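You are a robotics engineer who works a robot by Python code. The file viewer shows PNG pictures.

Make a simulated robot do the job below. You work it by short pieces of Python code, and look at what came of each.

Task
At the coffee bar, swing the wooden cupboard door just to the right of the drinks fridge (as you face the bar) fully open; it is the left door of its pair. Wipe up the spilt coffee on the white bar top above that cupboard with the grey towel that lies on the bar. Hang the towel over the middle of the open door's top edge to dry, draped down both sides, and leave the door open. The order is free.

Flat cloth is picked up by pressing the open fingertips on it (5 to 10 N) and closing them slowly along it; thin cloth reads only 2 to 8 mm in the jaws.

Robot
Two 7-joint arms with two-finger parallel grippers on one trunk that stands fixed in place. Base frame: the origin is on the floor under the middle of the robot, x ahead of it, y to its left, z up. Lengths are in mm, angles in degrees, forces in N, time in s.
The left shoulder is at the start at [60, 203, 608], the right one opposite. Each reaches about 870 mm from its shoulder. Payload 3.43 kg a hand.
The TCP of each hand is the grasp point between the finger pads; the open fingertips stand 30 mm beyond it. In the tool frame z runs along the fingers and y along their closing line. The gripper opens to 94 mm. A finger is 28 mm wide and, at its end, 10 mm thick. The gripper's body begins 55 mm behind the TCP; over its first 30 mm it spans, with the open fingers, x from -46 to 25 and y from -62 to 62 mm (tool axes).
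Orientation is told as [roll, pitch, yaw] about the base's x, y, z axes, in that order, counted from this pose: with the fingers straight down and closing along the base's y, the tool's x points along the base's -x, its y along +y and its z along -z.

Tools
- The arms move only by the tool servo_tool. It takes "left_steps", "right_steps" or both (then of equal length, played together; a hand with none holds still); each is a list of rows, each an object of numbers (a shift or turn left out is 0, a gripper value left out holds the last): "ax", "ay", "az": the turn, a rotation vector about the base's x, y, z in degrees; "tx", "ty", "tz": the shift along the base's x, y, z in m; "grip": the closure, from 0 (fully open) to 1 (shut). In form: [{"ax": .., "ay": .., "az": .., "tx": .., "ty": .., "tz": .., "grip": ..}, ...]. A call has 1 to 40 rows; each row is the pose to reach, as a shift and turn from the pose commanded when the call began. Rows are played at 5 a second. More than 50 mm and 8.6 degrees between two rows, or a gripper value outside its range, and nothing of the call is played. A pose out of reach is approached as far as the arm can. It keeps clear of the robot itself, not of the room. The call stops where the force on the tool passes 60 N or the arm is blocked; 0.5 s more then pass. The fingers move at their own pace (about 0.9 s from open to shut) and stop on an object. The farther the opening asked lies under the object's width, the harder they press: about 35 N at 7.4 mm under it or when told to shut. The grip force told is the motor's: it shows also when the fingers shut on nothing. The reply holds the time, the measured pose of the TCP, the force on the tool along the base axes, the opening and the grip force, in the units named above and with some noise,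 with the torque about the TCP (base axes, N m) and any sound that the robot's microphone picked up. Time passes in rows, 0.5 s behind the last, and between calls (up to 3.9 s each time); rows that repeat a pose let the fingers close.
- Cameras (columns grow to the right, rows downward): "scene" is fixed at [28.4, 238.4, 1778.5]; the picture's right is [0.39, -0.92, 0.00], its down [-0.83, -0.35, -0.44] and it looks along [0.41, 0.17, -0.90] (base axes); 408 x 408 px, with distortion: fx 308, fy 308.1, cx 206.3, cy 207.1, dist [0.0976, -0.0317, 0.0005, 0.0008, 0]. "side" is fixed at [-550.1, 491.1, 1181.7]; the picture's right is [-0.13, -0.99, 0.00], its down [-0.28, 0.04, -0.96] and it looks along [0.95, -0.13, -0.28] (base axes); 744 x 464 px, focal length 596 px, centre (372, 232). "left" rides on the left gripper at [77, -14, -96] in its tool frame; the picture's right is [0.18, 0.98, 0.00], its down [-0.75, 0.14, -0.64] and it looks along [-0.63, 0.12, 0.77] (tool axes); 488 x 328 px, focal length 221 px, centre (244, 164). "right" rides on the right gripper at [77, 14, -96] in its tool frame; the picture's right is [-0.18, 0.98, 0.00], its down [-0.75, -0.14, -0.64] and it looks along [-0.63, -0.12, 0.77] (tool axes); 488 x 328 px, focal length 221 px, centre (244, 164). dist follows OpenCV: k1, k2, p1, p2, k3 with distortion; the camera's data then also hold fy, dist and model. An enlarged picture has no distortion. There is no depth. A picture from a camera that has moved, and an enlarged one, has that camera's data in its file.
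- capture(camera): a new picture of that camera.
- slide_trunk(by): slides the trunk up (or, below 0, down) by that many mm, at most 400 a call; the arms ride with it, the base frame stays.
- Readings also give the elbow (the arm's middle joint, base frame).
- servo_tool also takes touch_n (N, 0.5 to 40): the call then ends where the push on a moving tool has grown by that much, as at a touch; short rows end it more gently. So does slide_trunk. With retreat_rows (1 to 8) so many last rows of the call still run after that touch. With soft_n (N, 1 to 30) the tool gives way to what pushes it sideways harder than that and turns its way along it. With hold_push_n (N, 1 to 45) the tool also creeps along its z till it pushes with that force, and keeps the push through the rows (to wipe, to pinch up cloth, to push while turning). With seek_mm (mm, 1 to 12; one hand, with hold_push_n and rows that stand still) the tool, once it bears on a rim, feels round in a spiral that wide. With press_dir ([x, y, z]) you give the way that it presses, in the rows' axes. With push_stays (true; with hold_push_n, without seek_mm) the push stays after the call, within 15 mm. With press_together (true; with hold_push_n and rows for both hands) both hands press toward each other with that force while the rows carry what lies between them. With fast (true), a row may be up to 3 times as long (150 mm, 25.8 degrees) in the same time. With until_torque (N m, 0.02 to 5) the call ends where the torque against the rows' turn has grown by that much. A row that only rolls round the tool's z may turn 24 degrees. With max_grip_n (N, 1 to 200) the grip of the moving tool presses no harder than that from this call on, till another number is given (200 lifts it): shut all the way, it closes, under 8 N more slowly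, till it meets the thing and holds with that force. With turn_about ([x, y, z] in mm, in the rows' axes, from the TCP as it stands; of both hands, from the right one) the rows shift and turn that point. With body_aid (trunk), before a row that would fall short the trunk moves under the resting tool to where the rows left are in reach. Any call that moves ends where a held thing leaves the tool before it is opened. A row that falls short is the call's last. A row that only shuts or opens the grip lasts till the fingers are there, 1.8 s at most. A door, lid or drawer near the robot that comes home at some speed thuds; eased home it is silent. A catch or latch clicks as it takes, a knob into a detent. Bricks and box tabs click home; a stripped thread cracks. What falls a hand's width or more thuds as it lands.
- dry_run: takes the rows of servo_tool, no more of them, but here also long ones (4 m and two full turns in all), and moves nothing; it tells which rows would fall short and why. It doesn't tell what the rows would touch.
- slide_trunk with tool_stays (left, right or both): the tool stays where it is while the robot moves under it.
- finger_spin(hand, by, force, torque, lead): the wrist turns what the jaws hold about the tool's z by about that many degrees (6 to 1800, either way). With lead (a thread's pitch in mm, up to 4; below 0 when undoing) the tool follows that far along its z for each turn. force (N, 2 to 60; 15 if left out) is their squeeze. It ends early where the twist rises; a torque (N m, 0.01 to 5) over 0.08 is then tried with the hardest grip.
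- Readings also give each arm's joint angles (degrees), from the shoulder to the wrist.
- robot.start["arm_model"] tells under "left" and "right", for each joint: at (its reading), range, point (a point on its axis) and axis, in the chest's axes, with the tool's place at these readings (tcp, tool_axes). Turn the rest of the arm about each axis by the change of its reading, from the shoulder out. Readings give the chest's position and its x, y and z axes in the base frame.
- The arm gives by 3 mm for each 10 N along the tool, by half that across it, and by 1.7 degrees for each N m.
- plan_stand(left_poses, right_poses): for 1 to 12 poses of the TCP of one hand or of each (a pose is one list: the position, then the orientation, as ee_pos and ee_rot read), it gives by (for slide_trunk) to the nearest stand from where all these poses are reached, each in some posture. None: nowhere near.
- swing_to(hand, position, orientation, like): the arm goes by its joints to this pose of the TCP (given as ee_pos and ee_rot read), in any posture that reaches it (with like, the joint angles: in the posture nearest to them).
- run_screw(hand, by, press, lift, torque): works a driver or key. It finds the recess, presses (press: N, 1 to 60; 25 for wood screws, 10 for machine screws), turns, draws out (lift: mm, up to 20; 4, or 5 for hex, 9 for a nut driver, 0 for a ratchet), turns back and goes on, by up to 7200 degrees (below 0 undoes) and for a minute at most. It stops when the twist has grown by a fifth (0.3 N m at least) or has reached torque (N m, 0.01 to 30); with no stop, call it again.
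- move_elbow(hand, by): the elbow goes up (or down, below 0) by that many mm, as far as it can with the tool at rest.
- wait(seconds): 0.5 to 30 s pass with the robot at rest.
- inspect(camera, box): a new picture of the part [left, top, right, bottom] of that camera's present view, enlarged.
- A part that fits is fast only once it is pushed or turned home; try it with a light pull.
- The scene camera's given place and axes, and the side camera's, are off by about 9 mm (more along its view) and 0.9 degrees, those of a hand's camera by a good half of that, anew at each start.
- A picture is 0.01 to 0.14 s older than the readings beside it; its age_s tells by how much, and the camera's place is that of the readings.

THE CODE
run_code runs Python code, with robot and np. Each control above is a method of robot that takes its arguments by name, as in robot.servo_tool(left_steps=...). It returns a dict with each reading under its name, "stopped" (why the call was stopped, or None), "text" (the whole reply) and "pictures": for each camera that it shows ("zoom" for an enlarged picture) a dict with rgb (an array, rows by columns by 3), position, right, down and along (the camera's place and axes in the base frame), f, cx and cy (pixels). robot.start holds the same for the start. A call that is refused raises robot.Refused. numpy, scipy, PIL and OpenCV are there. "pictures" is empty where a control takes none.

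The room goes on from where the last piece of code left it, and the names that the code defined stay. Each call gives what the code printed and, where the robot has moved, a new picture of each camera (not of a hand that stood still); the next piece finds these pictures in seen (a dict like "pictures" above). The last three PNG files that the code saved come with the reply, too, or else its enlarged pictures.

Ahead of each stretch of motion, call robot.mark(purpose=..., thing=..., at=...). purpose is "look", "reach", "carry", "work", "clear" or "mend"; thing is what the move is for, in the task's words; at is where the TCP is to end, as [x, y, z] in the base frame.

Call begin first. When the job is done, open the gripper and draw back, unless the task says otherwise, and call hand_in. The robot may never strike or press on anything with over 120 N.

Request:
begin()

```text
The code runs in /workdir/runs/start0.
t: 0.0
left_ee_pos: [424.9, 203.3, 886.5]
left_ee_rot: [0.0, 0.1, 0.0]
left_ft_force: [0.4, -0.4, -0.4]
left_wrist_torque: [0.0, -0.02, -0.04]
left_grip_width: 94.1
left_grip_force: 0.1
left_joint angles: [-23.1, 10.7, 2.2, 63.5, -20.3, 113.0, 18.3]
left_elbow: [151.2, 278.9, 934.4]
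right_ee_pos: [427.6, -204.0, 859.2]
right_ee_rot: [0.0, 0.1, 0.0]
right_ft_force: [0.0, -0.3, -0.5]
right_wrist_torque: [-0.01, -0.01, 0.03]
right_grip_width: 93.8
right_grip_force: 0.1
right_joint angles: [-25.0, 8.5, -2.1, 71.4, -19.1, 106.9, 18.4]
right_elbow: [139.6, -285.2, 933.7]
trunk travel left (down, up): [-163.0, 87.0]
chest position: [4.3, 0.1, 614.3]
chest axes: [[1.0, 0.0, -0.0065], [0.0, 1.0, 0.0], [0.0065, 0.0, 1.0]]
at 0 s; pictures: scene, right, left, side
```

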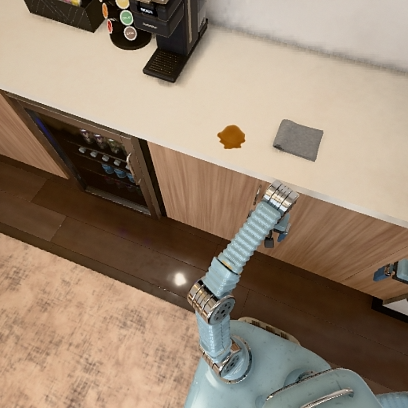

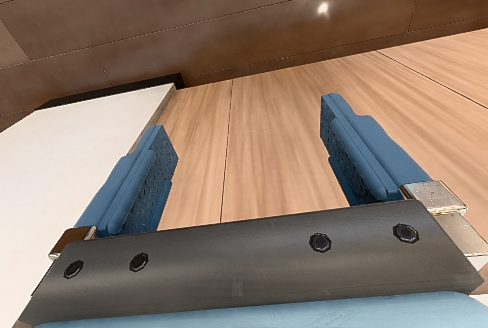

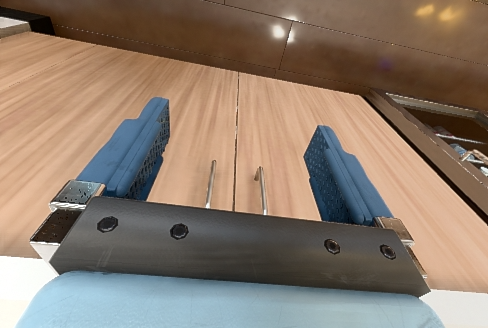

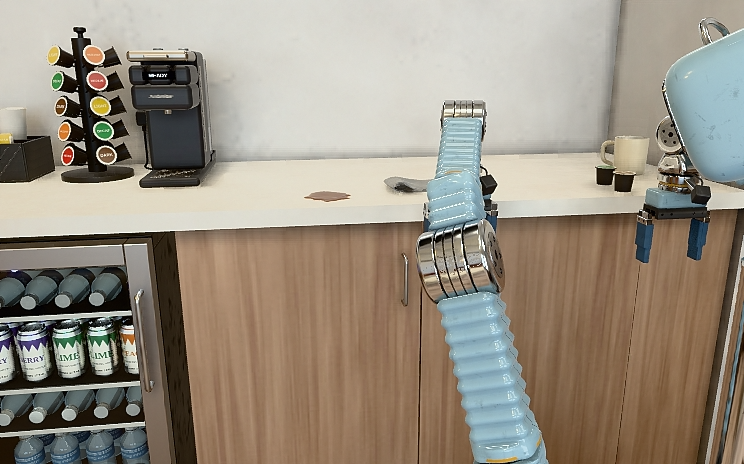

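```python
import pprint
s=robot.start
print(s.keys())
for k,v in s['pictures'].items():
    print(k,{a:(b if a!='rgb' else b.shape) for a,b in v.items()})
pprint.pprint(s['arm_model'])
print(s['text'])
z1=robot.inspect(camera='scene',box=[200,90,340,230])
z2=robot.inspect(camera='side',box=[280,140,480,340])
z3=robot.inspect(camera='scene',box=[120,120,320,320])
print({a:(b if a!='rgb' else b.shape) for a,b in z1['pictures']['zoom'].items()})
```

```text
dict_keys(['stopped', 'text', 't', 'left_ee_pos', 'left_ee_rot', 'left_ft_force', 'left_wrist_torque', 'left_grip_width', 'left_grip_force', 'left_joint angles', 'left_elbow', 'right_ee_pos', 'right_ee_rot', 'right_ft_force', 'right_wrist_torque', 'right_grip_width', 'right_grip_force', 'right_joint angles', 'right_elbow', 'trunk travel left (down, up)', 'chest position', 'chest axes', 'pictures', 'arm_model'])
scene {'position': array([  28.4,  238.4, 1778.5]), 'right': array([ 0.3853, -0.9228,  0.    ]), 'down': array([-0.8284, -0.3459, -0.4406]), 'along': array([ 0.4066,  0.1698, -0.8977]), 'f': 308.0, 'cx': 206.3, 'cy': 207.1, 'fy': 308.1, 'dist': array([ 0.0976, -0.0317,  0.0005,  0.0008,  0.    ]), 'model': 'radial', 'age_s': 0.073, 'rgb': (408, 408, 3)}
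right {'position': array([ 350.8, -187.4,  956.7]), 'right': array([1.84e-01, 9.83e-01, 8.00e-04]), 'down': array([ 0.7532, -0.1416,  0.6424]), 'along': array([ 0.6315, -0.1177, -0.7664]), 'f': 220.6, 'cx': 244.0, 'cy': 164.0, 'age_s': 0.052, 'rgb': (328, 488, 3)}
left {'position': array([348.2, 188.6, 984.9]), 'right': array([-0.1838,  0.983 , -0.0018]), 'down': array([0.7538, 0.1421, 0.6415]), 'along': array([ 0.6309,  0.1165, -0.767 ]), 'f': 220.6, 'cx': 244.0, 'cy': 164.0, 'age_s': 0.026, 'rgb': (328, 488, 3)}
side {'position': array([-550.1,  491.1, 1181.7]), 'right': array([-0.1309, -0.9914,  0.    ]), 'down': array([-0.2784,  0.0368, -0.9598]), 'along': array([ 0.9515, -0.1257, -0.2808]), 'f': 595.5, 'cx': 372.0, 'cy': 232.0, 'age_s': 0.074, 'rgb': (464, 744, 3)}
{'left': {'at': [-23.07, 10.69, 2.16, 63.49, -20.28, 113.04, 18.34],
          'axis': [[-0.0061, 0.3429, 0.9394],
                   [0.3939, 0.8643, -0.3129],
                   [-0.1645, -0.2687, -0.9491],
                   [0.4277, 0.8476, -0.3141],
                   [-0.8688, 0.2895, -0.4017],
                   [0.3147, 0.9492, 0.0036],
                   [-0.0118, 0.0002, 0.9999]],
          'point': [[57.1, 147.3, -157.8],
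                    [56.1, 202.8, -5.8],
                    [73.0, 230.5, 91.9],
                    [145.0, 278.3, 319.1],
                    [224.0, 265.2, 391.2],
                    [411.1, 202.8, 477.7],
                    [411.9, 202.8, 407.7]],
          'range': [[-129.0, 129.0],
                    [-84.0, 118.0],
                    [-147.0, 147.0],
                    [2.0, 147.0],
                    [-164.0, 164.0],
                    [-115.0, 115.0],
                    [-172.0, 172.0]],
          'slides': [False, False, False, False, False, False, False],
          'tcp': [413.5, 202.8, 272.8],
          'tool_axes': [[-0.9999, 0.0, -0.0118],
                        [0.0, 1.0, -0.0002],
                        [0.0118, -0.0002, -0.9999]]},
 'right': {'at': [-25.02, 8.52, -2.07, 71.44, -19.07, 106.92, 18.39],
           'axis': [[0.0061, 0.3429, -0.9394],
                    [-0.4249, 0.8512, 0.308],
                    [0.1281, -0.2803, 0.9513],
                    [-0.3923, 0.8667, 0.3082],
                    [0.9043, 0.302, 0.3018],
                    [-0.3157, 0.9489, -0.0035],
                    [0.0118, 0.0002, -0.9999]],
           'point': [[57.1, -147.3, -157.8],
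                     [56.1, -202.8, -5.8],
                     [69.3, -231.7, 92.2],
                     [133.3, -284.0, 320.7],
                     [218.8, -267.8, 384.2],
                     [413.6, -202.8, 449.2],
                     [414.5, -202.8, 379.2]],
           'range': [[-129.0, 129.0],
                     [-84.0, 118.0],
                     [-147.0, 147.0],
                     [2.0, 147.0],
                     [-164.0, 164.0],
                     [-115.0, 115.0],
                     [-172.0, 172.0]],
           'slides': [False, False, False, False, False, False, False],
           'tcp': [416.0, -202.7, 244.2],
           'tool_axes': [[-0.9999, -0.0003, -0.0118],
                         [-0.0003, 1.0, 0.0002],
                         [0.0118, 0.0002, -0.9999]]}}
t: 0.0
left_ee_pos: [424.9, 203.3, 886.5]
left_ee_rot: [0.0, 0.1, 0.0]
left_ft_force: [0.4, -0.4, -0.4]
left_wrist_torque: [0.0, -0.02, -0.04]
left_grip_width: 94.1
left_grip_force: 0.1
left_joint angles: [-23.1, 10.7, 2.2, 63.5, -20.3, 113.0, 18.3]
left_elbow: [151.2, 278.9, 934.4]
right_ee_pos: [427.6, -204.0, 859.2]
right_ee_rot: [0.0, 0.1, 0.0]
right_ft_force: [0.0, -0.3, -0.5]
right_wrist_torque: [-0.01, -0.01, 0.03]
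right_grip_width: 93.8
right_grip_force: 0.1
right_joint angles: [-25.0, 8.5, -2.1, 71.4, -19.1, 106.9, 18.4]
right_elbow: [139.6, -285.2, 933.7]
trunk travel left (down, up): [-163.0, 87.0]
chest position: [4.3, 0.1, 614.3]
chest axes: [[1.0, 0.0, -0.0065], [0.0, 1.0, 0.0], [0.0065, 0.0, 1.0]]
{'position': array([  28.4,  238.4, 1778.5]), 'right': array([ 0.3853, -0.9228,  0.    ]), 'down': array([-0.8284, -0.3459, -0.4406]), 'along': array([ 0.4066,  0.1698, -0.8977]), 'f': 907.6, 'cx': 19.7, 'cy': 340.6, 'age_s': 0.073, 'rgb': (408, 408, 3)}
at 0 s; pictures: 002_zoom.png, 003_zoom.png, 004_zoom.png
```

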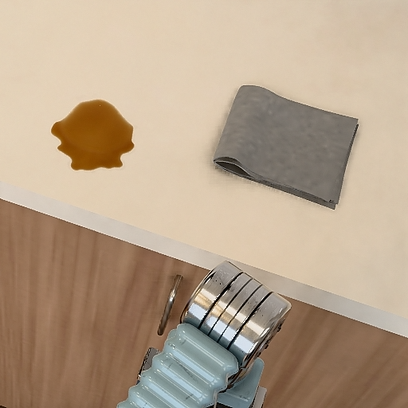

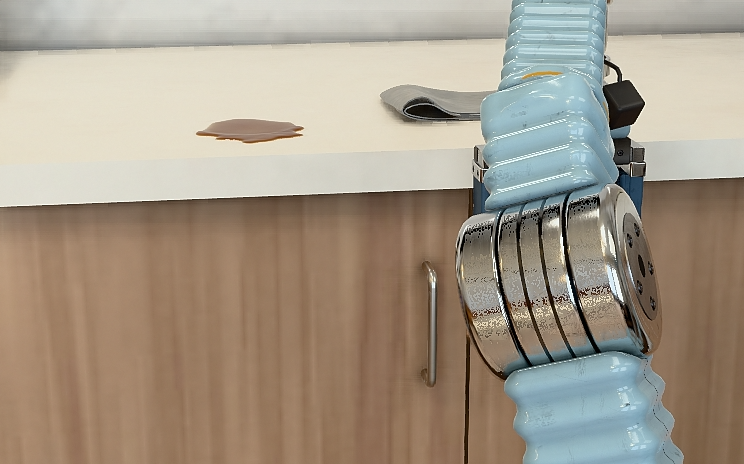

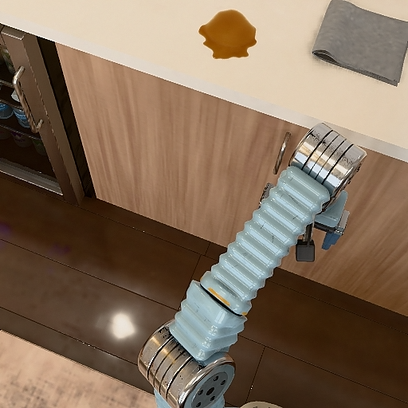

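```python
import cv2
from PIL import Image
from scipy.spatial.transform import Rotation as Rot
def ray(p,u,v):
    if 'dist' in p and p.get('dist') is not None:
        K=np.array([[p['f'],0,p['cx']],[0,p.get('fy',p['f']),p['cy']],[0,0,1]])
        x,y=cv2.undistortPoints(np.array([[[u,v]]],float),K,np.array(p['dist'],float))[0,0]
    else:
        x=(u-p['cx'])/p['f'];y=(v-p['cy'])/p['f']
    d=np.array(p['right'])*x+np.array(p['down'])*y+np.array(p['along'])
    return np.array(p['position'],float),d/np.linalg.norm(d)
def hit(p,u,v,ax,val):
    o,d=ray(p,u,v);return o+d*(val-o[ax])/d[ax]
def tri(*obs):
    A=np.zeros((3,3));b=np.zeros(3);R=[]
    for p,u,v in obs:
        o,d=ray(p,u,v);M=np.eye(3)-np.outer(d,d);A+=M;b+=M@o;R.append((o,M))
    X=np.linalg.solve(A,b)
    return X.round(1),[round(float(np.linalg.norm(M@(X-o))),1) for o,M in R]
def proj(p,X):
    d=np.array(X,float)-p['position'];x=d@p['right']/(d@p['along']);y=d@p['down']/(d@p['along'])
    if p.get('dist') is not None:
        k1,k2,p1,p2,k3=p['dist'];r=x*x+y*y;g=1+k1*r+k2*r*r
        x,y=x*g+2*p1*x*y+p2*(r+2*x*x),y*g+p1*(r+2*y*y)+2*p2*x*y
    return np.array([p['cx']+p['f']*x,p['cy']+p.get('fy',p['f'])*y])
def zoom(cam,box):
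    return robot.inspect(camera=cam,box=box)['pictures']['zoom']
def save(p,name,sc=1):
    im=Image.fromarray(p['rgb'] if isinstance(p,dict) else p)
    if sc!=1: im=im.resize((int(im.width*sc),int(im.height*sc)),Image.LANCZOS)
    im.save(name)
A=zoom('scene',[262,105,332,175]);save(A,'a.png',2)
B=zoom('scene',[220,160,290,230]);save(B,'b.png',2)
C=zoom('left',[170,130,310,224]);save(C,'c.png',2)
```

```text
at 0 s; pictures: a.png, b.png, c.png
```

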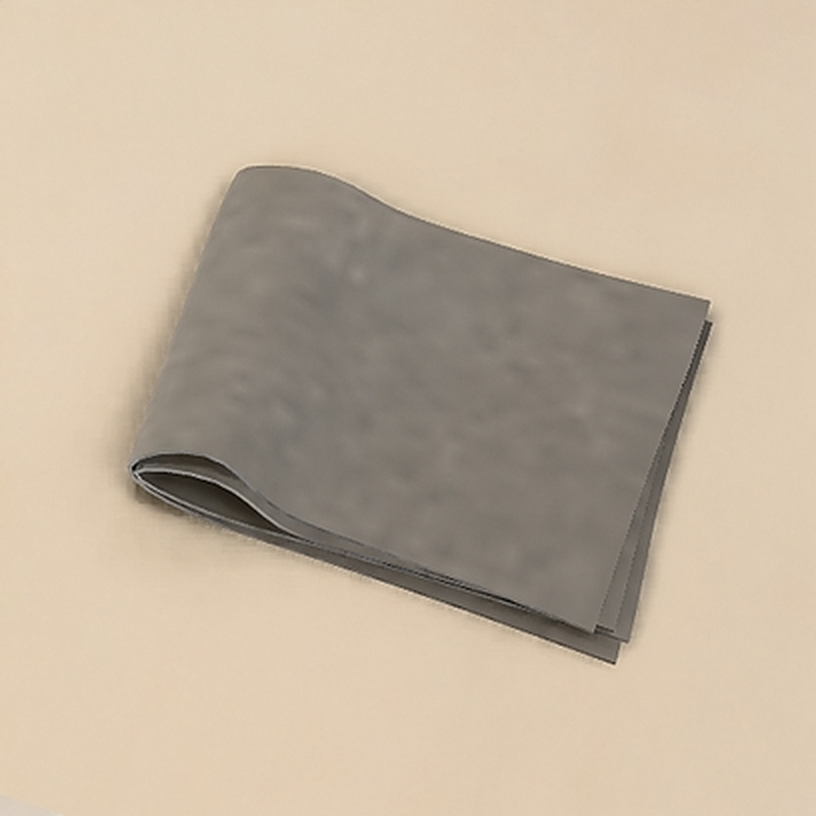

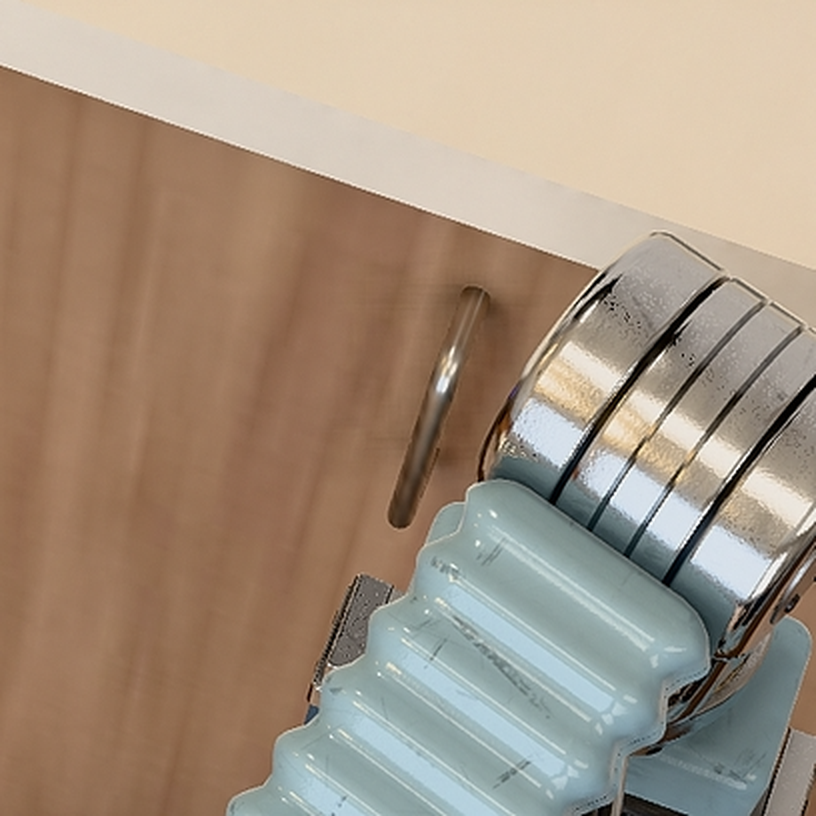

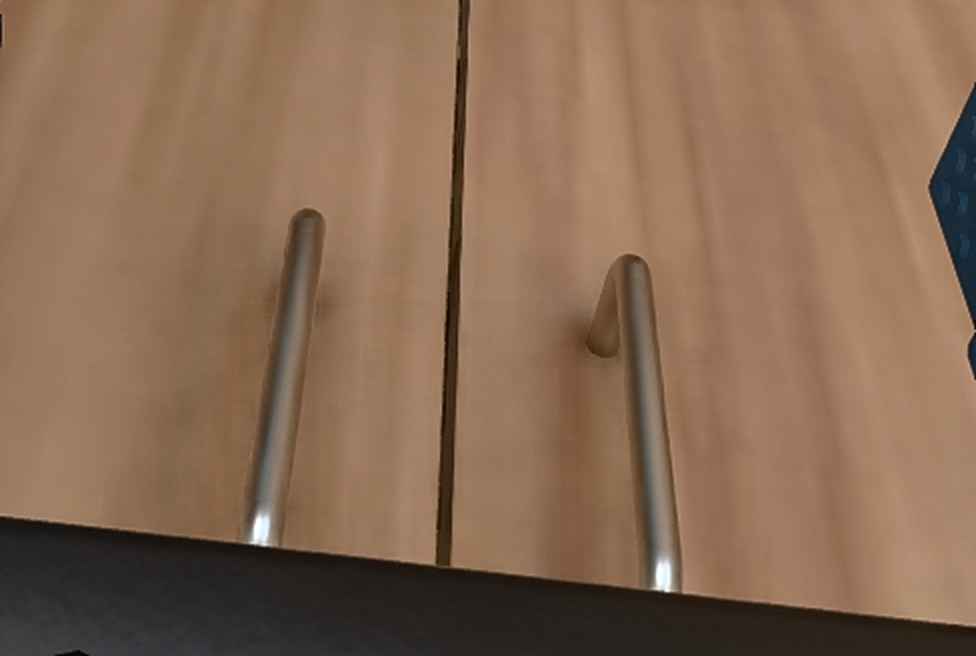

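```python
D=zoom('side',[345,240,469,317]);save(D,'a.png',1.5)
E=zoom('side',[300,150,440,237]);save(E,'b.png',1.5)
F=zoom('scene',[198,102,268,172]);save(F,'c.png',2)
```

```text
at 0 s; pictures: a.png, b.png, c.png
```

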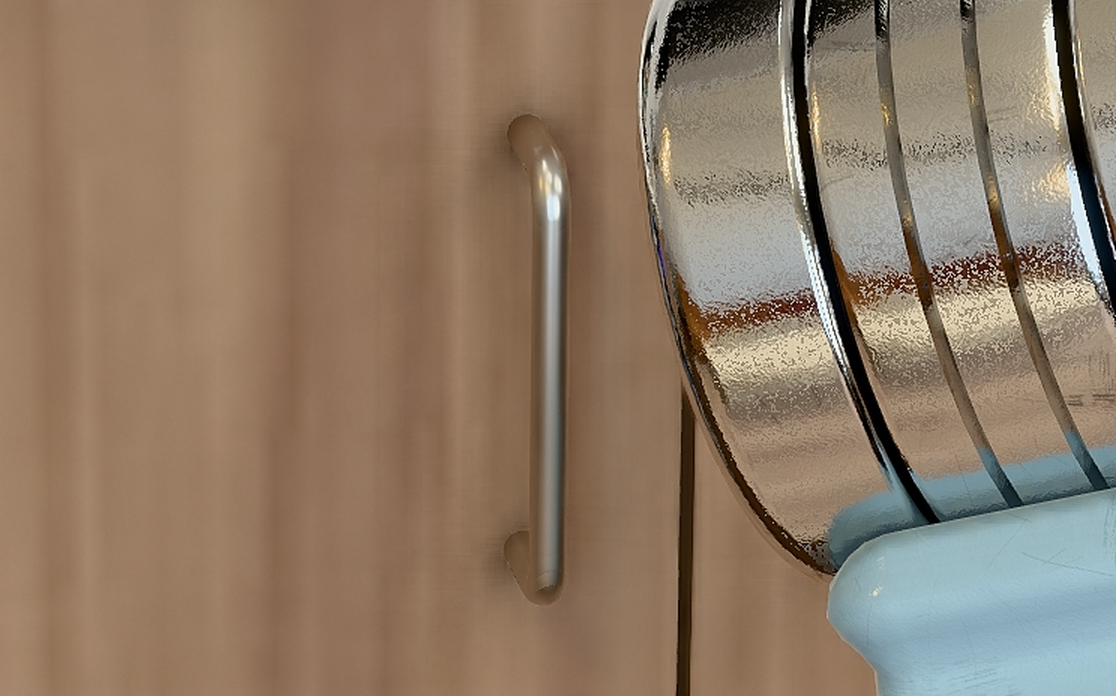

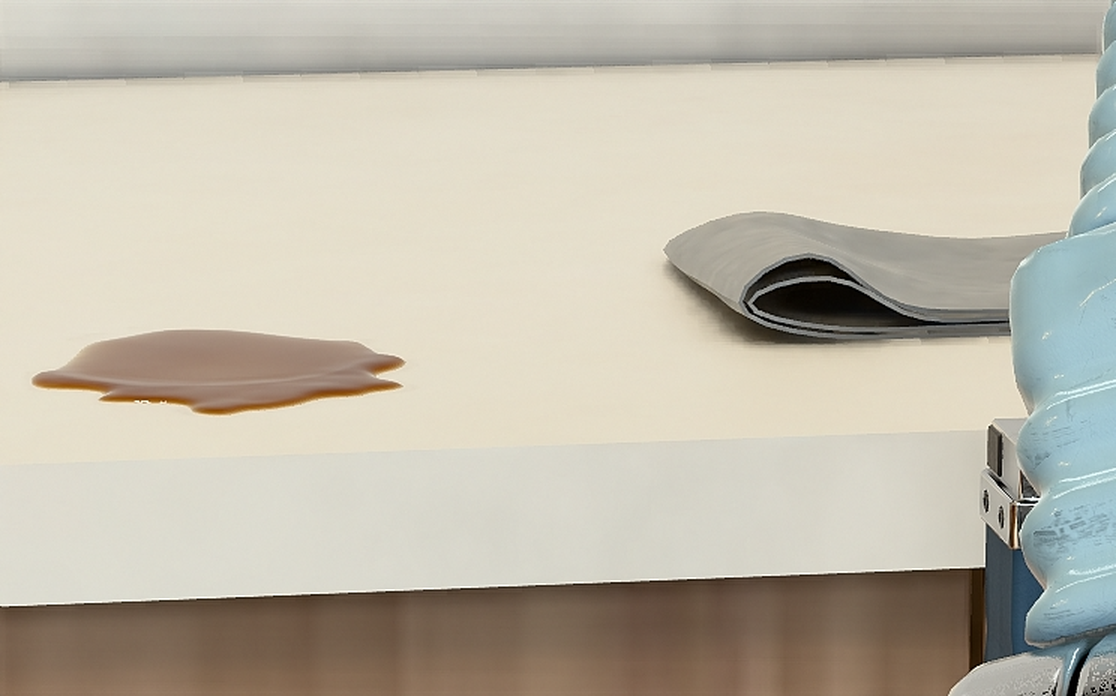

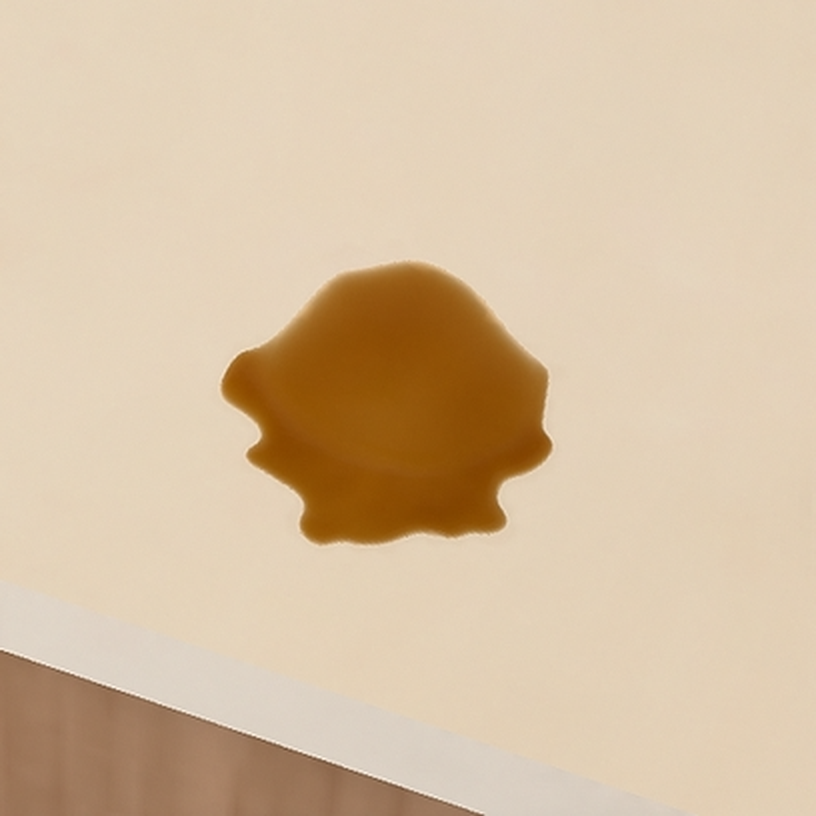

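```python
G=zoom('side',[120,200,244,277]);save(G,'a.png',1.5)
H=zoom('scene',[110,125,210,225]);save(H,'b.png',2)
I=zoom('left',[330,60,488,166]);save(I,'c.png',2)
```

```text
at 0 s; pictures: a.png, b.png, c.png
```

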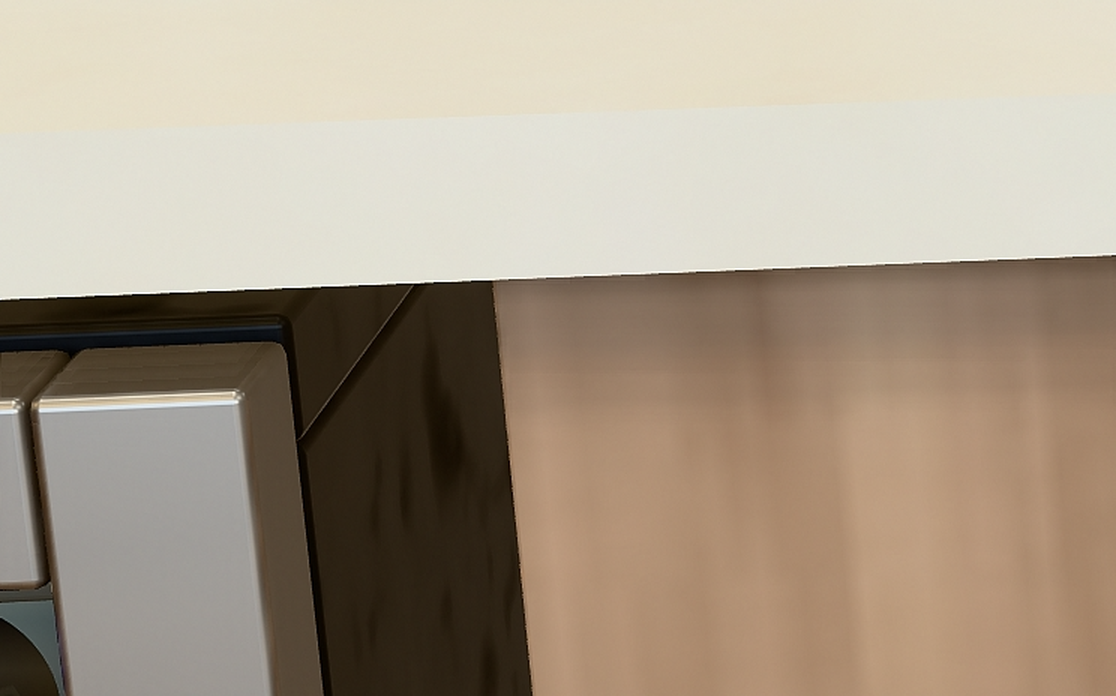

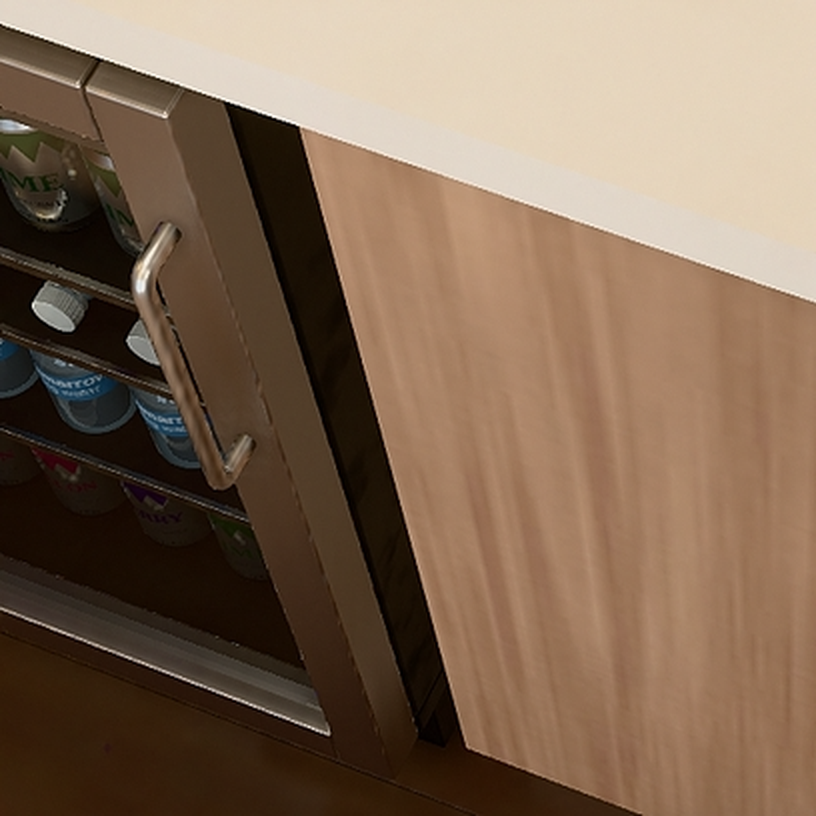

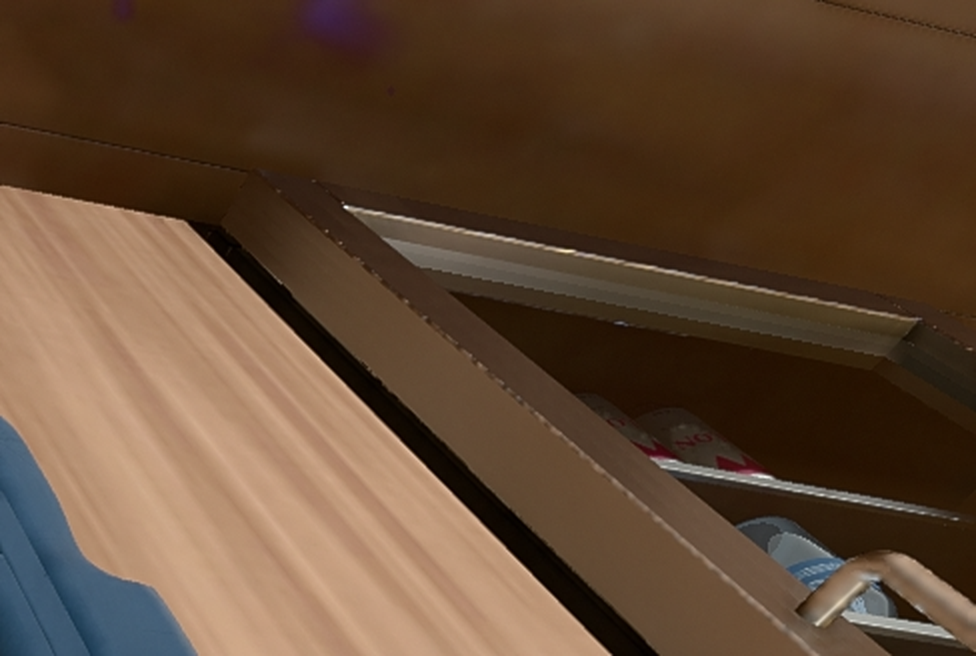

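```python
P0=robot.start['pictures']
print('handle top foot',tri((D,526/1.5,133/1.5),(B,476/2,298/2)))
print('handle bottom foot',tri((D,522/1.5,550/1.5),(C,602/2,345/2)))
print('handle bottom corner',tri((D,545/1.5,588/1.5),(C,631/2,268/2)),tri((D,545/1.5,588/1.5),(C,631/2,268/2),(B,400/2,515/2)))
print('hinge top',tri((G,493/1.5,282/1.5),(H,300/2,127/2)))
print('hinge bottom',tri((I,188/2,221/2),(H,467/2,747/2)))
print('fridge corner',tri((G,243/1.5,398/1.5),(H,170/2,117/2)))
print('fridge handle low foot',tri((I,812/2,613/2),(H,247/2,443/2)))
print('spill left',tri((E,33/1.5,381/1.5),(F,222/2,385/2)))
print('spill low',tri((E,205/1.5,413/1.5),(F,312/2,541/2)))
print('spill r',tri((E,402/1.5,386/1.5),(F,505/2,528/2)))
print('spill r2',tri((E,404/1.5,362/1.5),(F,552/2,447/2)))
print('towel near fold',tri((E,743/1.5,303/1.5),(A,130/2,468/2)))
print('towel far fold',tri((E,664/1.5,250/1.5),(A,233/2,180/2)))
print('towel near top',tri((E,805/1.5,256/1.5),(A,200/2,455/2)))
```

```text
handle top foot (array([640.5, 270.4, 778.5]), [4.5, 4.5])
handle bottom foot (array([639.4, 266.4, 671.5]), [1.1, 1.1])
handle bottom corner (array([606.7, 266.9, 675.5]), [1.0, 1.0]) (array([612. , 269.8, 672.9]), [4.7, 2.1, 6.3])
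hinge top (array([617.3, 726.3, 852.8]), [2.6, 2.6])
hinge bottom (array([641.4, 750.6,  72.2]), [9.3, 9.3])
fridge corner (array([609.4, 786.3, 834.1]), [4.9, 4.9])
fridge handle low foot (array([602. , 813.4, 534.2]), [4.0, 4.0])
spill left (array([706.6, 476.1, 894.8]), [4.3, 4.3])
spill low (array([663.2, 431. , 894.3]), [2.8, 2.8])
spill r (array([689.7, 377.9, 894.1]), [4.1, 4.1])
spill r2 (array([724.5, 374.5, 893. ]), [4.7, 4.7])
towel near fold (array([730.4, 278.8, 905.4]), [4.5, 4.5])
towel far fold (array([857.6, 282.3, 895.2]), [5.0, 5.0])
towel near top (array([733. , 260.8, 917.6]), [4.3, 4.3])
at 0 s; pictures: none, as the robot has not moved
```

```python
AM=robot.start['arm_model']['left']
ax=np.array(AM['axis']);ax/=np.linalg.norm(ax,axis=1)[:,None];pt=np.array(AM['point']);q0=np.array(AM['at']);rng=np.array(AM['range'])
CH=np.array(robot.start['chest position']);CA=np.array(robot.start['chest axes']).T
def fk(q,ch=CH,full=False):
    R=np.eye(3);t=np.zeros(3);pts=[]
    for i in range(7):
        pts.append(R@pt[i]+t)
        Ri=Rot.from_rotvec(ax[i]*np.radians(q[i]-q0[i])).as_matrix()
        t=R@(pt[i]-Ri@pt[i])+t;R=R@Ri
    p=ch+CA@(R@np.array(AM['tcp'])+t);Rt=CA@R@np.array(AM['tool_axes']).T
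    if full: return p,Rt,[ch+CA@x for x in pts]
    return p,Rt
print(fk(robot.start['left_joint angles'],full=True))
R0=np.diag([-1.,1,-1])
def rpy2R(r): return Rot.from_euler('xyz',r,degrees=True).as_matrix()@R0
def R2rpy(R): return Rot.from_matrix(R@R0.T).as_euler('xyz',degrees=True)
def ori(yaw,tilt,roll=0):
    # fingers lean forward by tilt from straight down, heading yaw, rolled about tool z
    return Rot.from_euler('z',yaw,degrees=True).as_matrix()@Rot.from_euler('y',-tilt,degrees=True).as_matrix()@R0@Rot.from_euler('z',roll,degrees=True).as_matrix()
for nm,(u,v),z in [('near fold',(130,468),905),('far fold',(233,180),903),('far right top',(710,301),903),('far right bot',(713,322),896),('near right top',(595,632),902),('near right bot',(616,663),895)]:
    print(nm,hit(A,u/2,v/2,2,z).round(0))
for (u,v) in [(222,385),(340,275),(410,261),(480,300),(548,375),(552,447),(505,528),(312,541),(248,455)]:
    print('spill',hit(F,u/2,v/2,2,895).round(0))
print('edge',hit(F,0,583/2,2,895),hit(F,690/2,815/2,2,895))
for tilt in (0,20,30,40,50,60):
    for P in ([790,180,925],[760,180,925],[750,430,925]):
        r=robot.plan_stand(left_poses=[P+list(R2rpy(ori(0 if P[1]<300 else 18,tilt,180)))])
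        print(tilt,P,r['text'])
```

```text
(array([419.65843513, 202.48588758, 884.44552204]), array([[-9.99970276e-01,  1.82396786e-03,  6.13259129e-03],
       [ 1.82566240e-03,  9.99998353e-01, -9.87967850e-05],
       [-6.13276135e-03, -8.75976025e-05, -9.99971959e-01]]), [array([ 60.3743 , 147.4    , 456.12885]), array([ 60.36230831, 202.90000639, 608.13534767]), array([ 77.90970183, 230.58373533, 705.72789619]), array([151.39520474, 278.30642653, 932.47336115]), array([ 230.84233797,  265.10429978, 1004.06498128]), array([ 418.41973837,  202.46513428, 1089.36016101]), array([ 418.82299575,  202.47224858, 1019.35527272])])
near fold [732. 283. 905.]
far fold [852. 287. 903.]
far right top [862. 139. 903.]
far right bot [861. 135. 896.]
near right top [731. 141. 902.]
near right bot [728. 132. 895.]
spill [708. 481. 895.]
spill [762. 462. 895.]
spill [776. 444. 895.]
spill [770. 419. 895.]
spill [750. 389. 895.]
spill [725. 379. 895.]
spill [691. 382. 895.]
spill [664. 434. 895.]
spill [686. 463. 895.]
edge [613.40518053 514.07961324 895.        ] [615.13221582 297.95663746 895.        ]
0 [790, 180, 925] by: None
0 [760, 180, 925] by: None
0 [750, 430, 925] by: None
20 [790, 180, 925] by: None
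20 [760, 180, 925] by: None
20 [750, 430, 925] by: None
30 [790, 180, 925] by: None
30 [760, 180, 925] by: None
30 [750, 430, 925] by: None
40 [790, 180, 925] by: None
40 [760, 180, 925] by: None
40 [750, 430, 925] by: None
50 [790, 180, 925] by: None
50 [760, 180, 925] by: None
50 [750, 430, 925] by: None
60 [790, 180, 925] by: None
60 [760, 180, 925] by: None
60 [750, 430, 925] by: None
at 0 s; pictures: scene, side
```

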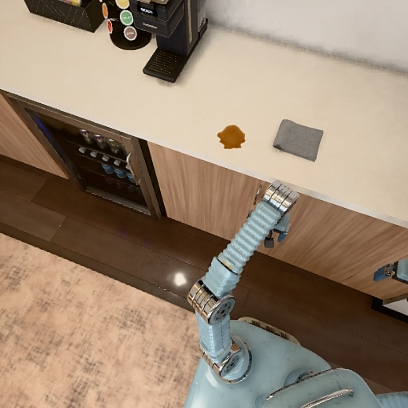

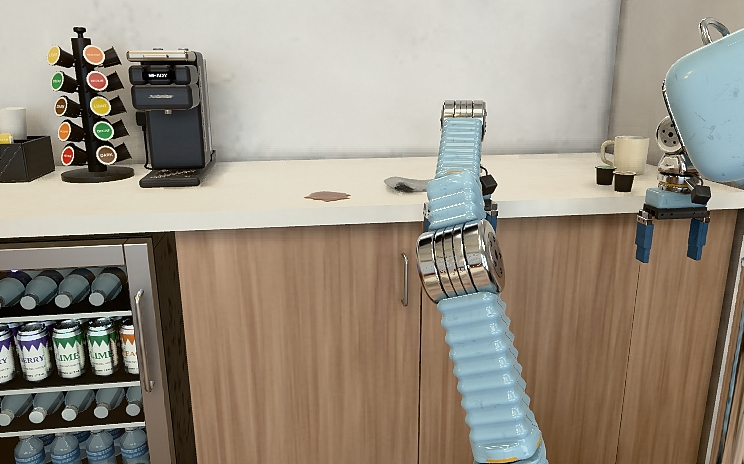

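```python
from scipy.optimize import least_squares
def ik(P,R,qs,dz=0,w=1e-3):
    ch=CH+np.array([0,0,dz])
    def f(q):
        p,Rt=fk(q,ch)
        return np.r_[p-P,200*Rot.from_matrix(Rt@R.T).as_rotvec(),w*(q-qs)]
    s=least_squares(f,np.clip(qs,rng[:,0]+.1,rng[:,1]-.1),bounds=(rng[:,0],rng[:,1]))
    return s.x,np.linalg.norm(s.fun[:6])
for e in (2,10,20,30,63):
    q=q0.copy();q[3]=e;_,_,pp=fk(q,full=True);print(e,np.linalg.norm(pp[5]-pp[1]))
print(R2rpy(ori(0,60,180)))
for tilt in (40,50,55,60,65,70):
    for P in ([790,180,922],[760,180,922],[730,180,922],[750,430,922],[720,430,922]):
        R=ori(0 if P[1]<300 else 18,tilt,180)
        q,e=ik(np.array(P,float),R,np.array([-10,50,0,20,0,50,-160.]),87)
        r=robot.plan_stand(left_poses=[P+list(R2rpy(R))])
        r2=robot.plan_stand(left_poses=[P+list(R2rpy(ori(0 if P[1]<300 else 18,tilt,0)))])
        print(tilt,P,round(e,1),q.round(0),r['text'],r2['text'])
```

```text
2 661.2066644036286
10 663.8854676020168
20 662.6927376511303
30 656.4644970423251
63 601.0552673469206
[1.27222187e-14 6.00000000e+01 1.80000000e+02]
40 [790, 180, 922] 33.0 [  -9.   56.   43.   13.  -67.   73. -172.] by: None by: None
40 [760, 180, 922] 15.3 [ -10.   55.   44.   13.  -68.   78. -172.] by: None by: None
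40 [730, 180, 922] 0.0 [ -15.   47.    4.   23.  -30.   75. -172.] by: None by: None
40 [750, 430, 922] 30.7 [  13.   51.   69.   15.  -90.   76. -172.] by: None by: None
40 [720, 430, 922] 14.2 [  14.   49.   71.   16.  -90.   81. -172.] by: None by: None
50 [790, 180, 922] 8.6 [ -10.   56.   34.   13.  -59.   67. -172.] by: None by: None
50 [760, 180, 922] 0.0 [ -19.   43.  -12.   36.  -19.   56. -172.] by: None by: None
50 [730, 180, 922] 0.0 [ -21.   34.  -12.   52.  -23.   50. -167.] by: None by: None
50 [750, 430, 922] 6.3 [  13.   51.   69.   15.  -90.   71. -172.] by: None by: None
50 [720, 430, 922] 0.0 [   5.   34.    0.   37.  -27.   56. -172.] by: None by: None
55 [790, 180, 922] 0.0 [ -15.   49.   -5.   26.  -23.   54. -172.] by: None by: None
55 [760, 180, 922] 0.0 [ -20.   38.  -13.   47.  -22.   45. -168.] by: None by: None
55 [730, 180, 922] 0.0 [ -23.   31.  -13.   60.  -26.   41. -164.] by: None by: None
55 [750, 430, 922] 0.0 [   6.   40.    2.   31.  -29.   52. -172.] by: None by: None
55 [720, 430, 922] 0.0 [  -1.   30.  -13.   48.  -20.   44. -172.] by: None by: None
60 [790, 180, 922] 0.0 [ -19.   43.  -13.   41.  -20.   40. -169.] by: None by: None
60 [760, 180, 922] 0.0 [ -22.   35.  -15.   56.  -25.   35. -164.] by: None by: None
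60 [730, 180, 922] 0.0 [ -26.   28.  -17.   66.  -30.   32. -159.] by: None by: None
60 [750, 430, 922] 0.0 [  -1.   34.  -14.   44.  -19.   39. -172.] by: None by: None
60 [720, 430, 922] 0.0 [  -4.   27.  -17.   57.  -21.   34. -170.] by: None by: None
65 [790, 180, 922] 0.0 [ -21.   39.  -17.   50.  -23.   30. -165.] by: None by: None
65 [760, 180, 922] 0.0 [ -25.   33.  -20.   62.  -27.   26. -161.] by: None by: None
65 [730, 180, 922] 0.0 [ -30.   27.  -24.   72.  -31.   23. -155.] by: 0.0 by: 0.0
65 [750, 430, 922] 0.0 [  -4.   31.  -18.   52.  -20.   29. -169.] by: None by: None
65 [720, 430, 922] 0.0 [  -7.   25.  -21.   63.  -23.   25. -166.] by: None by: None
70 [790, 180, 922] 0.0 [ -24.   38.  -23.   57.  -23.   20. -162.] by: None by: None
70 [760, 180, 922] 0.0 [ -31.   32.  -29.   68.  -25.   16. -159.] by: None by: None
70 [730, 180, 922] 0.0 [ -39.   28.  -38.   77.  -26.   13. -156.] by: 0.0 by: 0.0
70 [750, 430, 922] 0.0 [  -7.   30.  -23.   59.  -21.   19. -166.] by: None by: None
70 [720, 430, 922] 0.0 [ -12.   24.  -28.   69.  -24.   16. -164.] by: None by: None
at 0 s; pictures: scene, side
```

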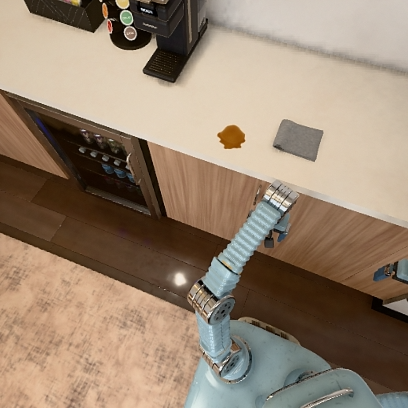

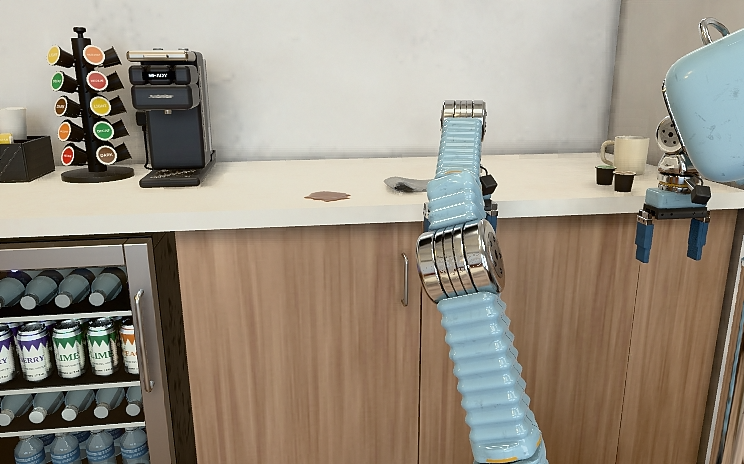

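```python
def ik3(P,R,q3,qs,dz=87):
    ch=CH+np.array([0,0,dz]);lo=rng[:,0].copy();hi=rng[:,1].copy();lo[6]=-400;hi[6]=400
    def f(q):
        p,Rt=fk(q,ch)
        return np.r_[p-P,200*Rot.from_matrix(Rt@R.T).as_rotvec(),0.05*(q[2]-q3)]
    s=least_squares(f,np.clip(qs,lo+.1,hi-.1),bounds=(lo,hi))
    return s.x,np.linalg.norm(s.fun[:6]),fk(s.x,ch,True)[2][3]
for nm,P,R in [('towel',[755,180,930],ori(0,52,180)),('spill',[710,430,930],ori(18,52,180)),('spill y0',[710,430,930],ori(0,55,180)),('hang',[390,735,1020],ori(45,70,180))]:
    for q3 in (-60,-30,0,30,60):
        q,e,el=ik3(np.array(P,float),R,q3,np.array([0,40,q3,40,-20,50,-170.]))
        print(nm,round(e,1),q.round(0),el.round(0))
HG=np.array([640,735.]);HB=np.array([607,268.])
def hpos(phi,z=725):
    c,s_=np.cos(np.radians(-phi)),np.sin(np.radians(-phi));d=HB-HG
    return np.r_[HG+[c*d[0]-s_*d[1],s_*d[0]+c*d[1]],z]
for tilt in (45,60,75):
  q=q0.copy();print('tilt',tilt)
  for phi in range(0,111,10):
    yaw=min(0,85-phi) if phi>0 else 0
    R=ori(yaw,tilt,0);P=hpos(phi)-R[:,2]*12
    q,e=ik(P,R,q,87,0.01);pp=fk(q,CH+[0,0,87],True)[2]
    print(phi,P.round(0),round(e,1),q.round(0),pp[3].round(0),pp[5].round(0))
```

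```text
towel 0.0 [ -35.   47.  -60.   41.   27.   53. -188.] [296. 159. 944.]
towel 0.0 [ -26.   41.  -30.   41.   -4.   51. -177.] [293. 194. 950.]
towel 0.0 [ -15.   40.    0.   41.  -31.   53. -167.] [298. 225. 944.]
towel 0.0 [  -4.   42.   30.   41.  -56.   59. -160.] [310. 250. 929.]
towel 0.0 [   4.   47.   60.   41.  -81.   67. -156.] [327. 268. 904.]
spill 0.0 [ -19.   38.  -60.   44.   24.   51. -191.] [283. 252. 955.]
spill 0.0 [  -9.   32.  -30.   44.   -4.   49. -180.] [268. 285. 958.]
spill 0.0 [   5.   30.   -0.   44.  -29.   52. -170.] [262. 315. 952.]
spill 0.0 [  18.   32.   30.   44.  -51.   56. -163.] [263. 343. 937.]
spill 0.0 [  29.   38.   60.   44.  -75.   64. -158.] [272. 367. 913.]
spill y0 0.0 [ -13.   37.  -60.   44.   48.   56. -220.] [281. 275. 951.]
spill y0 0.0 [  -3.   31.  -30.   44.   21.   51. -210.] [263. 306. 954.]
spill y0 0.0 [  11.   29.   -0.   44.   -3.   49. -201.] [254. 335. 948.]
spill y0 0.0 [  25.   31.   30.   44.  -27.   51. -191.] [252. 362. 934.]
spill y0 0.0 [  35.   37.   60.   44.  -53.   57. -183.] [258. 388. 910.]
hang 0.0 [ -12.   -2.  -60.   67.   -0.   30. -196.] [  75.  348. 1008.]
hang 0.0 [  20.   -1.  -30.   67.    4.   30. -198.] [  78.  345. 1009.]
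hang 0.0 [  51.   -1.   -0.   67.    5.   30. -199.] [  80.  344. 1010.]
hang 0.0 [  82.   -1.   30.   67.    7.   30. -200.] [  82.  342. 1010.]
hang 0.0 [ 113.   -2.   60.   67.   10.   30. -202.] [  86.  339. 1011.]
tilt 45
0 [599. 268. 733.] 0.0 [-12.  12. -14. 110. -44.  16.  30.] [ 165.  302. 1009.] [454. 268. 878.]
10 [518. 281. 733.] 0.0 [-12.  -1. -13. 125. -55.  16.  38.] [  89.  323. 1017.] [373. 281. 878.]
20 [441. 307. 733.] 0.0 [-13. -15. -18. 136. -53.  17.  31.] [   6.  341. 1007.] [296. 307. 878.]
30 [369. 347. 733.] 0.0 [-17. -32. -27. 142. -49.  25.  17.] [-82. 366. 964.] [225. 347. 878.]
40 [306. 398. 733.] 0.0 [-19. -48. -34. 142. -46.  37.   2.] [-156.  378.  899.] [161. 398. 878.]
50 [253. 460. 733.] 0.0 [-19. -60. -40. 135. -45.  48. -13.] [-198.  378.  842.] [108. 460. 878.]
60 [211. 530. 733.] 0.0 [-21. -65. -46. 124. -44.  58. -25.] [-210.  386.  807.] [ 66. 530. 878.]
70 [181. 606. 733.] 0.0 [-27. -66. -51. 109. -45.  66. -36.] [-199.  411.  789.] [ 37. 606. 878.]
80 [166. 686. 733.] 0.0 [-36. -65. -56.  90. -46.  74. -45.] [-167.  449.  779.] [ 21. 686. 878.]
90 [165. 769. 733.] 0.0 [-53. -62. -62.  60. -47.  88. -60.] [-93. 502. 773.] [ 20. 781. 878.]
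100 [178. 851. 733.] 32.9 [-80. -56. -75.  13. -52. 102. -86.] [ 46. 535. 787.] [ 34. 843. 871.]
110 [205. 929. 733.] 103.5 [-83. -57. -73.  13. -56.  93. -92.] [ 59. 538. 780.] [ 58. 847. 858.]
tilt 60
0 [597. 268. 731.] 0.0 [-39.  14. -46. 121.  -2. -12. -10.] [ 160.  272. 1019.] [419. 268. 833.]
10 [516. 281. 731.] 0.0 [-33.  -3. -37. 135.  26. -16. -46.] [  81.  333. 1014.] [339. 281. 833.]
20 [439. 307. 731.] 0.0 [-18. -18. -27. 146.  30. -14. -58.] [ -8. 355. 998.] [261. 307. 833.]
30 [368. 347. 731.] 14.4 [ -5. -32. -27. 147.  -7.   4. -31.] [-91. 336. 975.] [200. 360. 846.]
40 [304. 398. 731.] 7.1 [ -8. -49. -39. 147. -21.  16. -31.] [-174.  339.  909.] [130. 406. 839.]
50 [251. 460. 731.] 0.0 [ -8. -60. -47. 141. -24.  29. -41.] [-218.  331.  854.] [ 73. 460. 833.]
60 [209. 530. 731.] 0.0 [-12. -65. -53. 128. -25.  41. -49.] [-228.  346.  819.] [ 31. 530. 833.]
70 [179. 606. 731.] 0.0 [-19. -66. -59. 112. -25.  51. -55.] [-218.  379.  798.] [  2. 606. 833.]
80 [164. 686. 731.] 0.0 [-29. -65. -64.  93. -26.  61. -60.] [-189.  425.  784.] [-13. 686. 833.]
90 [163. 769. 731.] 0.0 [-48. -63. -69.  62. -28.  78. -69.] [-117.  490.  766.] [-14. 784. 833.]
100 [176. 851. 731.] 33.2 [-77. -59. -83.  13. -29. 101. -86.] [ 30. 540. 764.] [  1. 851. 828.]
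110 [203. 930. 731.] 107.8 [-80. -60. -84.  13. -30.  92. -91.] [ 44. 542. 759.] [ 28. 855. 817.]
tilt 75
0 [595. 268. 728.] 0.0 [-13.  13. -20. 128.  -4. -37. -13.] [ 174.  303. 1006.] [397. 268. 781.]
10 [515. 281. 728.] 0.0 [-12.   1. -21. 143.  -7. -40. -16.] [ 105.  325. 1015.] [317. 281. 781.]
20 [438. 307. 728.] 26.5 [ 28. -12.   5. 147. -37. -31.   7.] [  32.  303. 1024.] [260. 328. 802.]
30 [366. 347. 728.] 42.4 [ 62. -21.  12. 147. -82. -49.  41.] [  25.  239. 1037.] [191. 393. 812.]
40 [303. 398. 728.] 28.2 [ 92. -21.  14. 147. -94. -73.  37.] [  72.  231. 1039.] [112. 435. 797.]
50 [249. 460. 728.] 0.0 [ 98. -16.   5. 145. -99. -81.  31.] [  71.  267. 1034.] [ 52. 460. 781.]
60 [207. 530. 728.] 0.0 [ 101.   -6.    1.  131. -104.  -86.   34.] [  60.  323. 1019.] [ 10. 530. 781.]
70 [178. 606. 728.] 0.0 [ 103.    4.   -0.  114. -106.  -90.   40.] [ 46. 377. 993.] [-20. 606. 781.]
80 [163. 686. 728.] 0.0 [ 103.   15.   -0.   95. -106.  -92.   48.] [ 33. 428. 955.] [-35. 686. 781.]
90 [161. 769. 728.] 0.0 [ 101.   31.    1.   64. -107.  -98.   61.] [ 22. 490. 883.] [-36. 786. 781.]
100 [175. 852. 728.] 32.6 [  98.   57.    4.   13. -107. -105.   85.] [ 19. 543. 738.] [-19. 857. 777.]
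110 [202. 931. 728.] 109.7 [  95.   57.    3.   13. -106.  -96.   82.] [ 34. 545. 734.] [  9. 861. 770.]
at 0 s; pictures: none, as the robot has not moved
```

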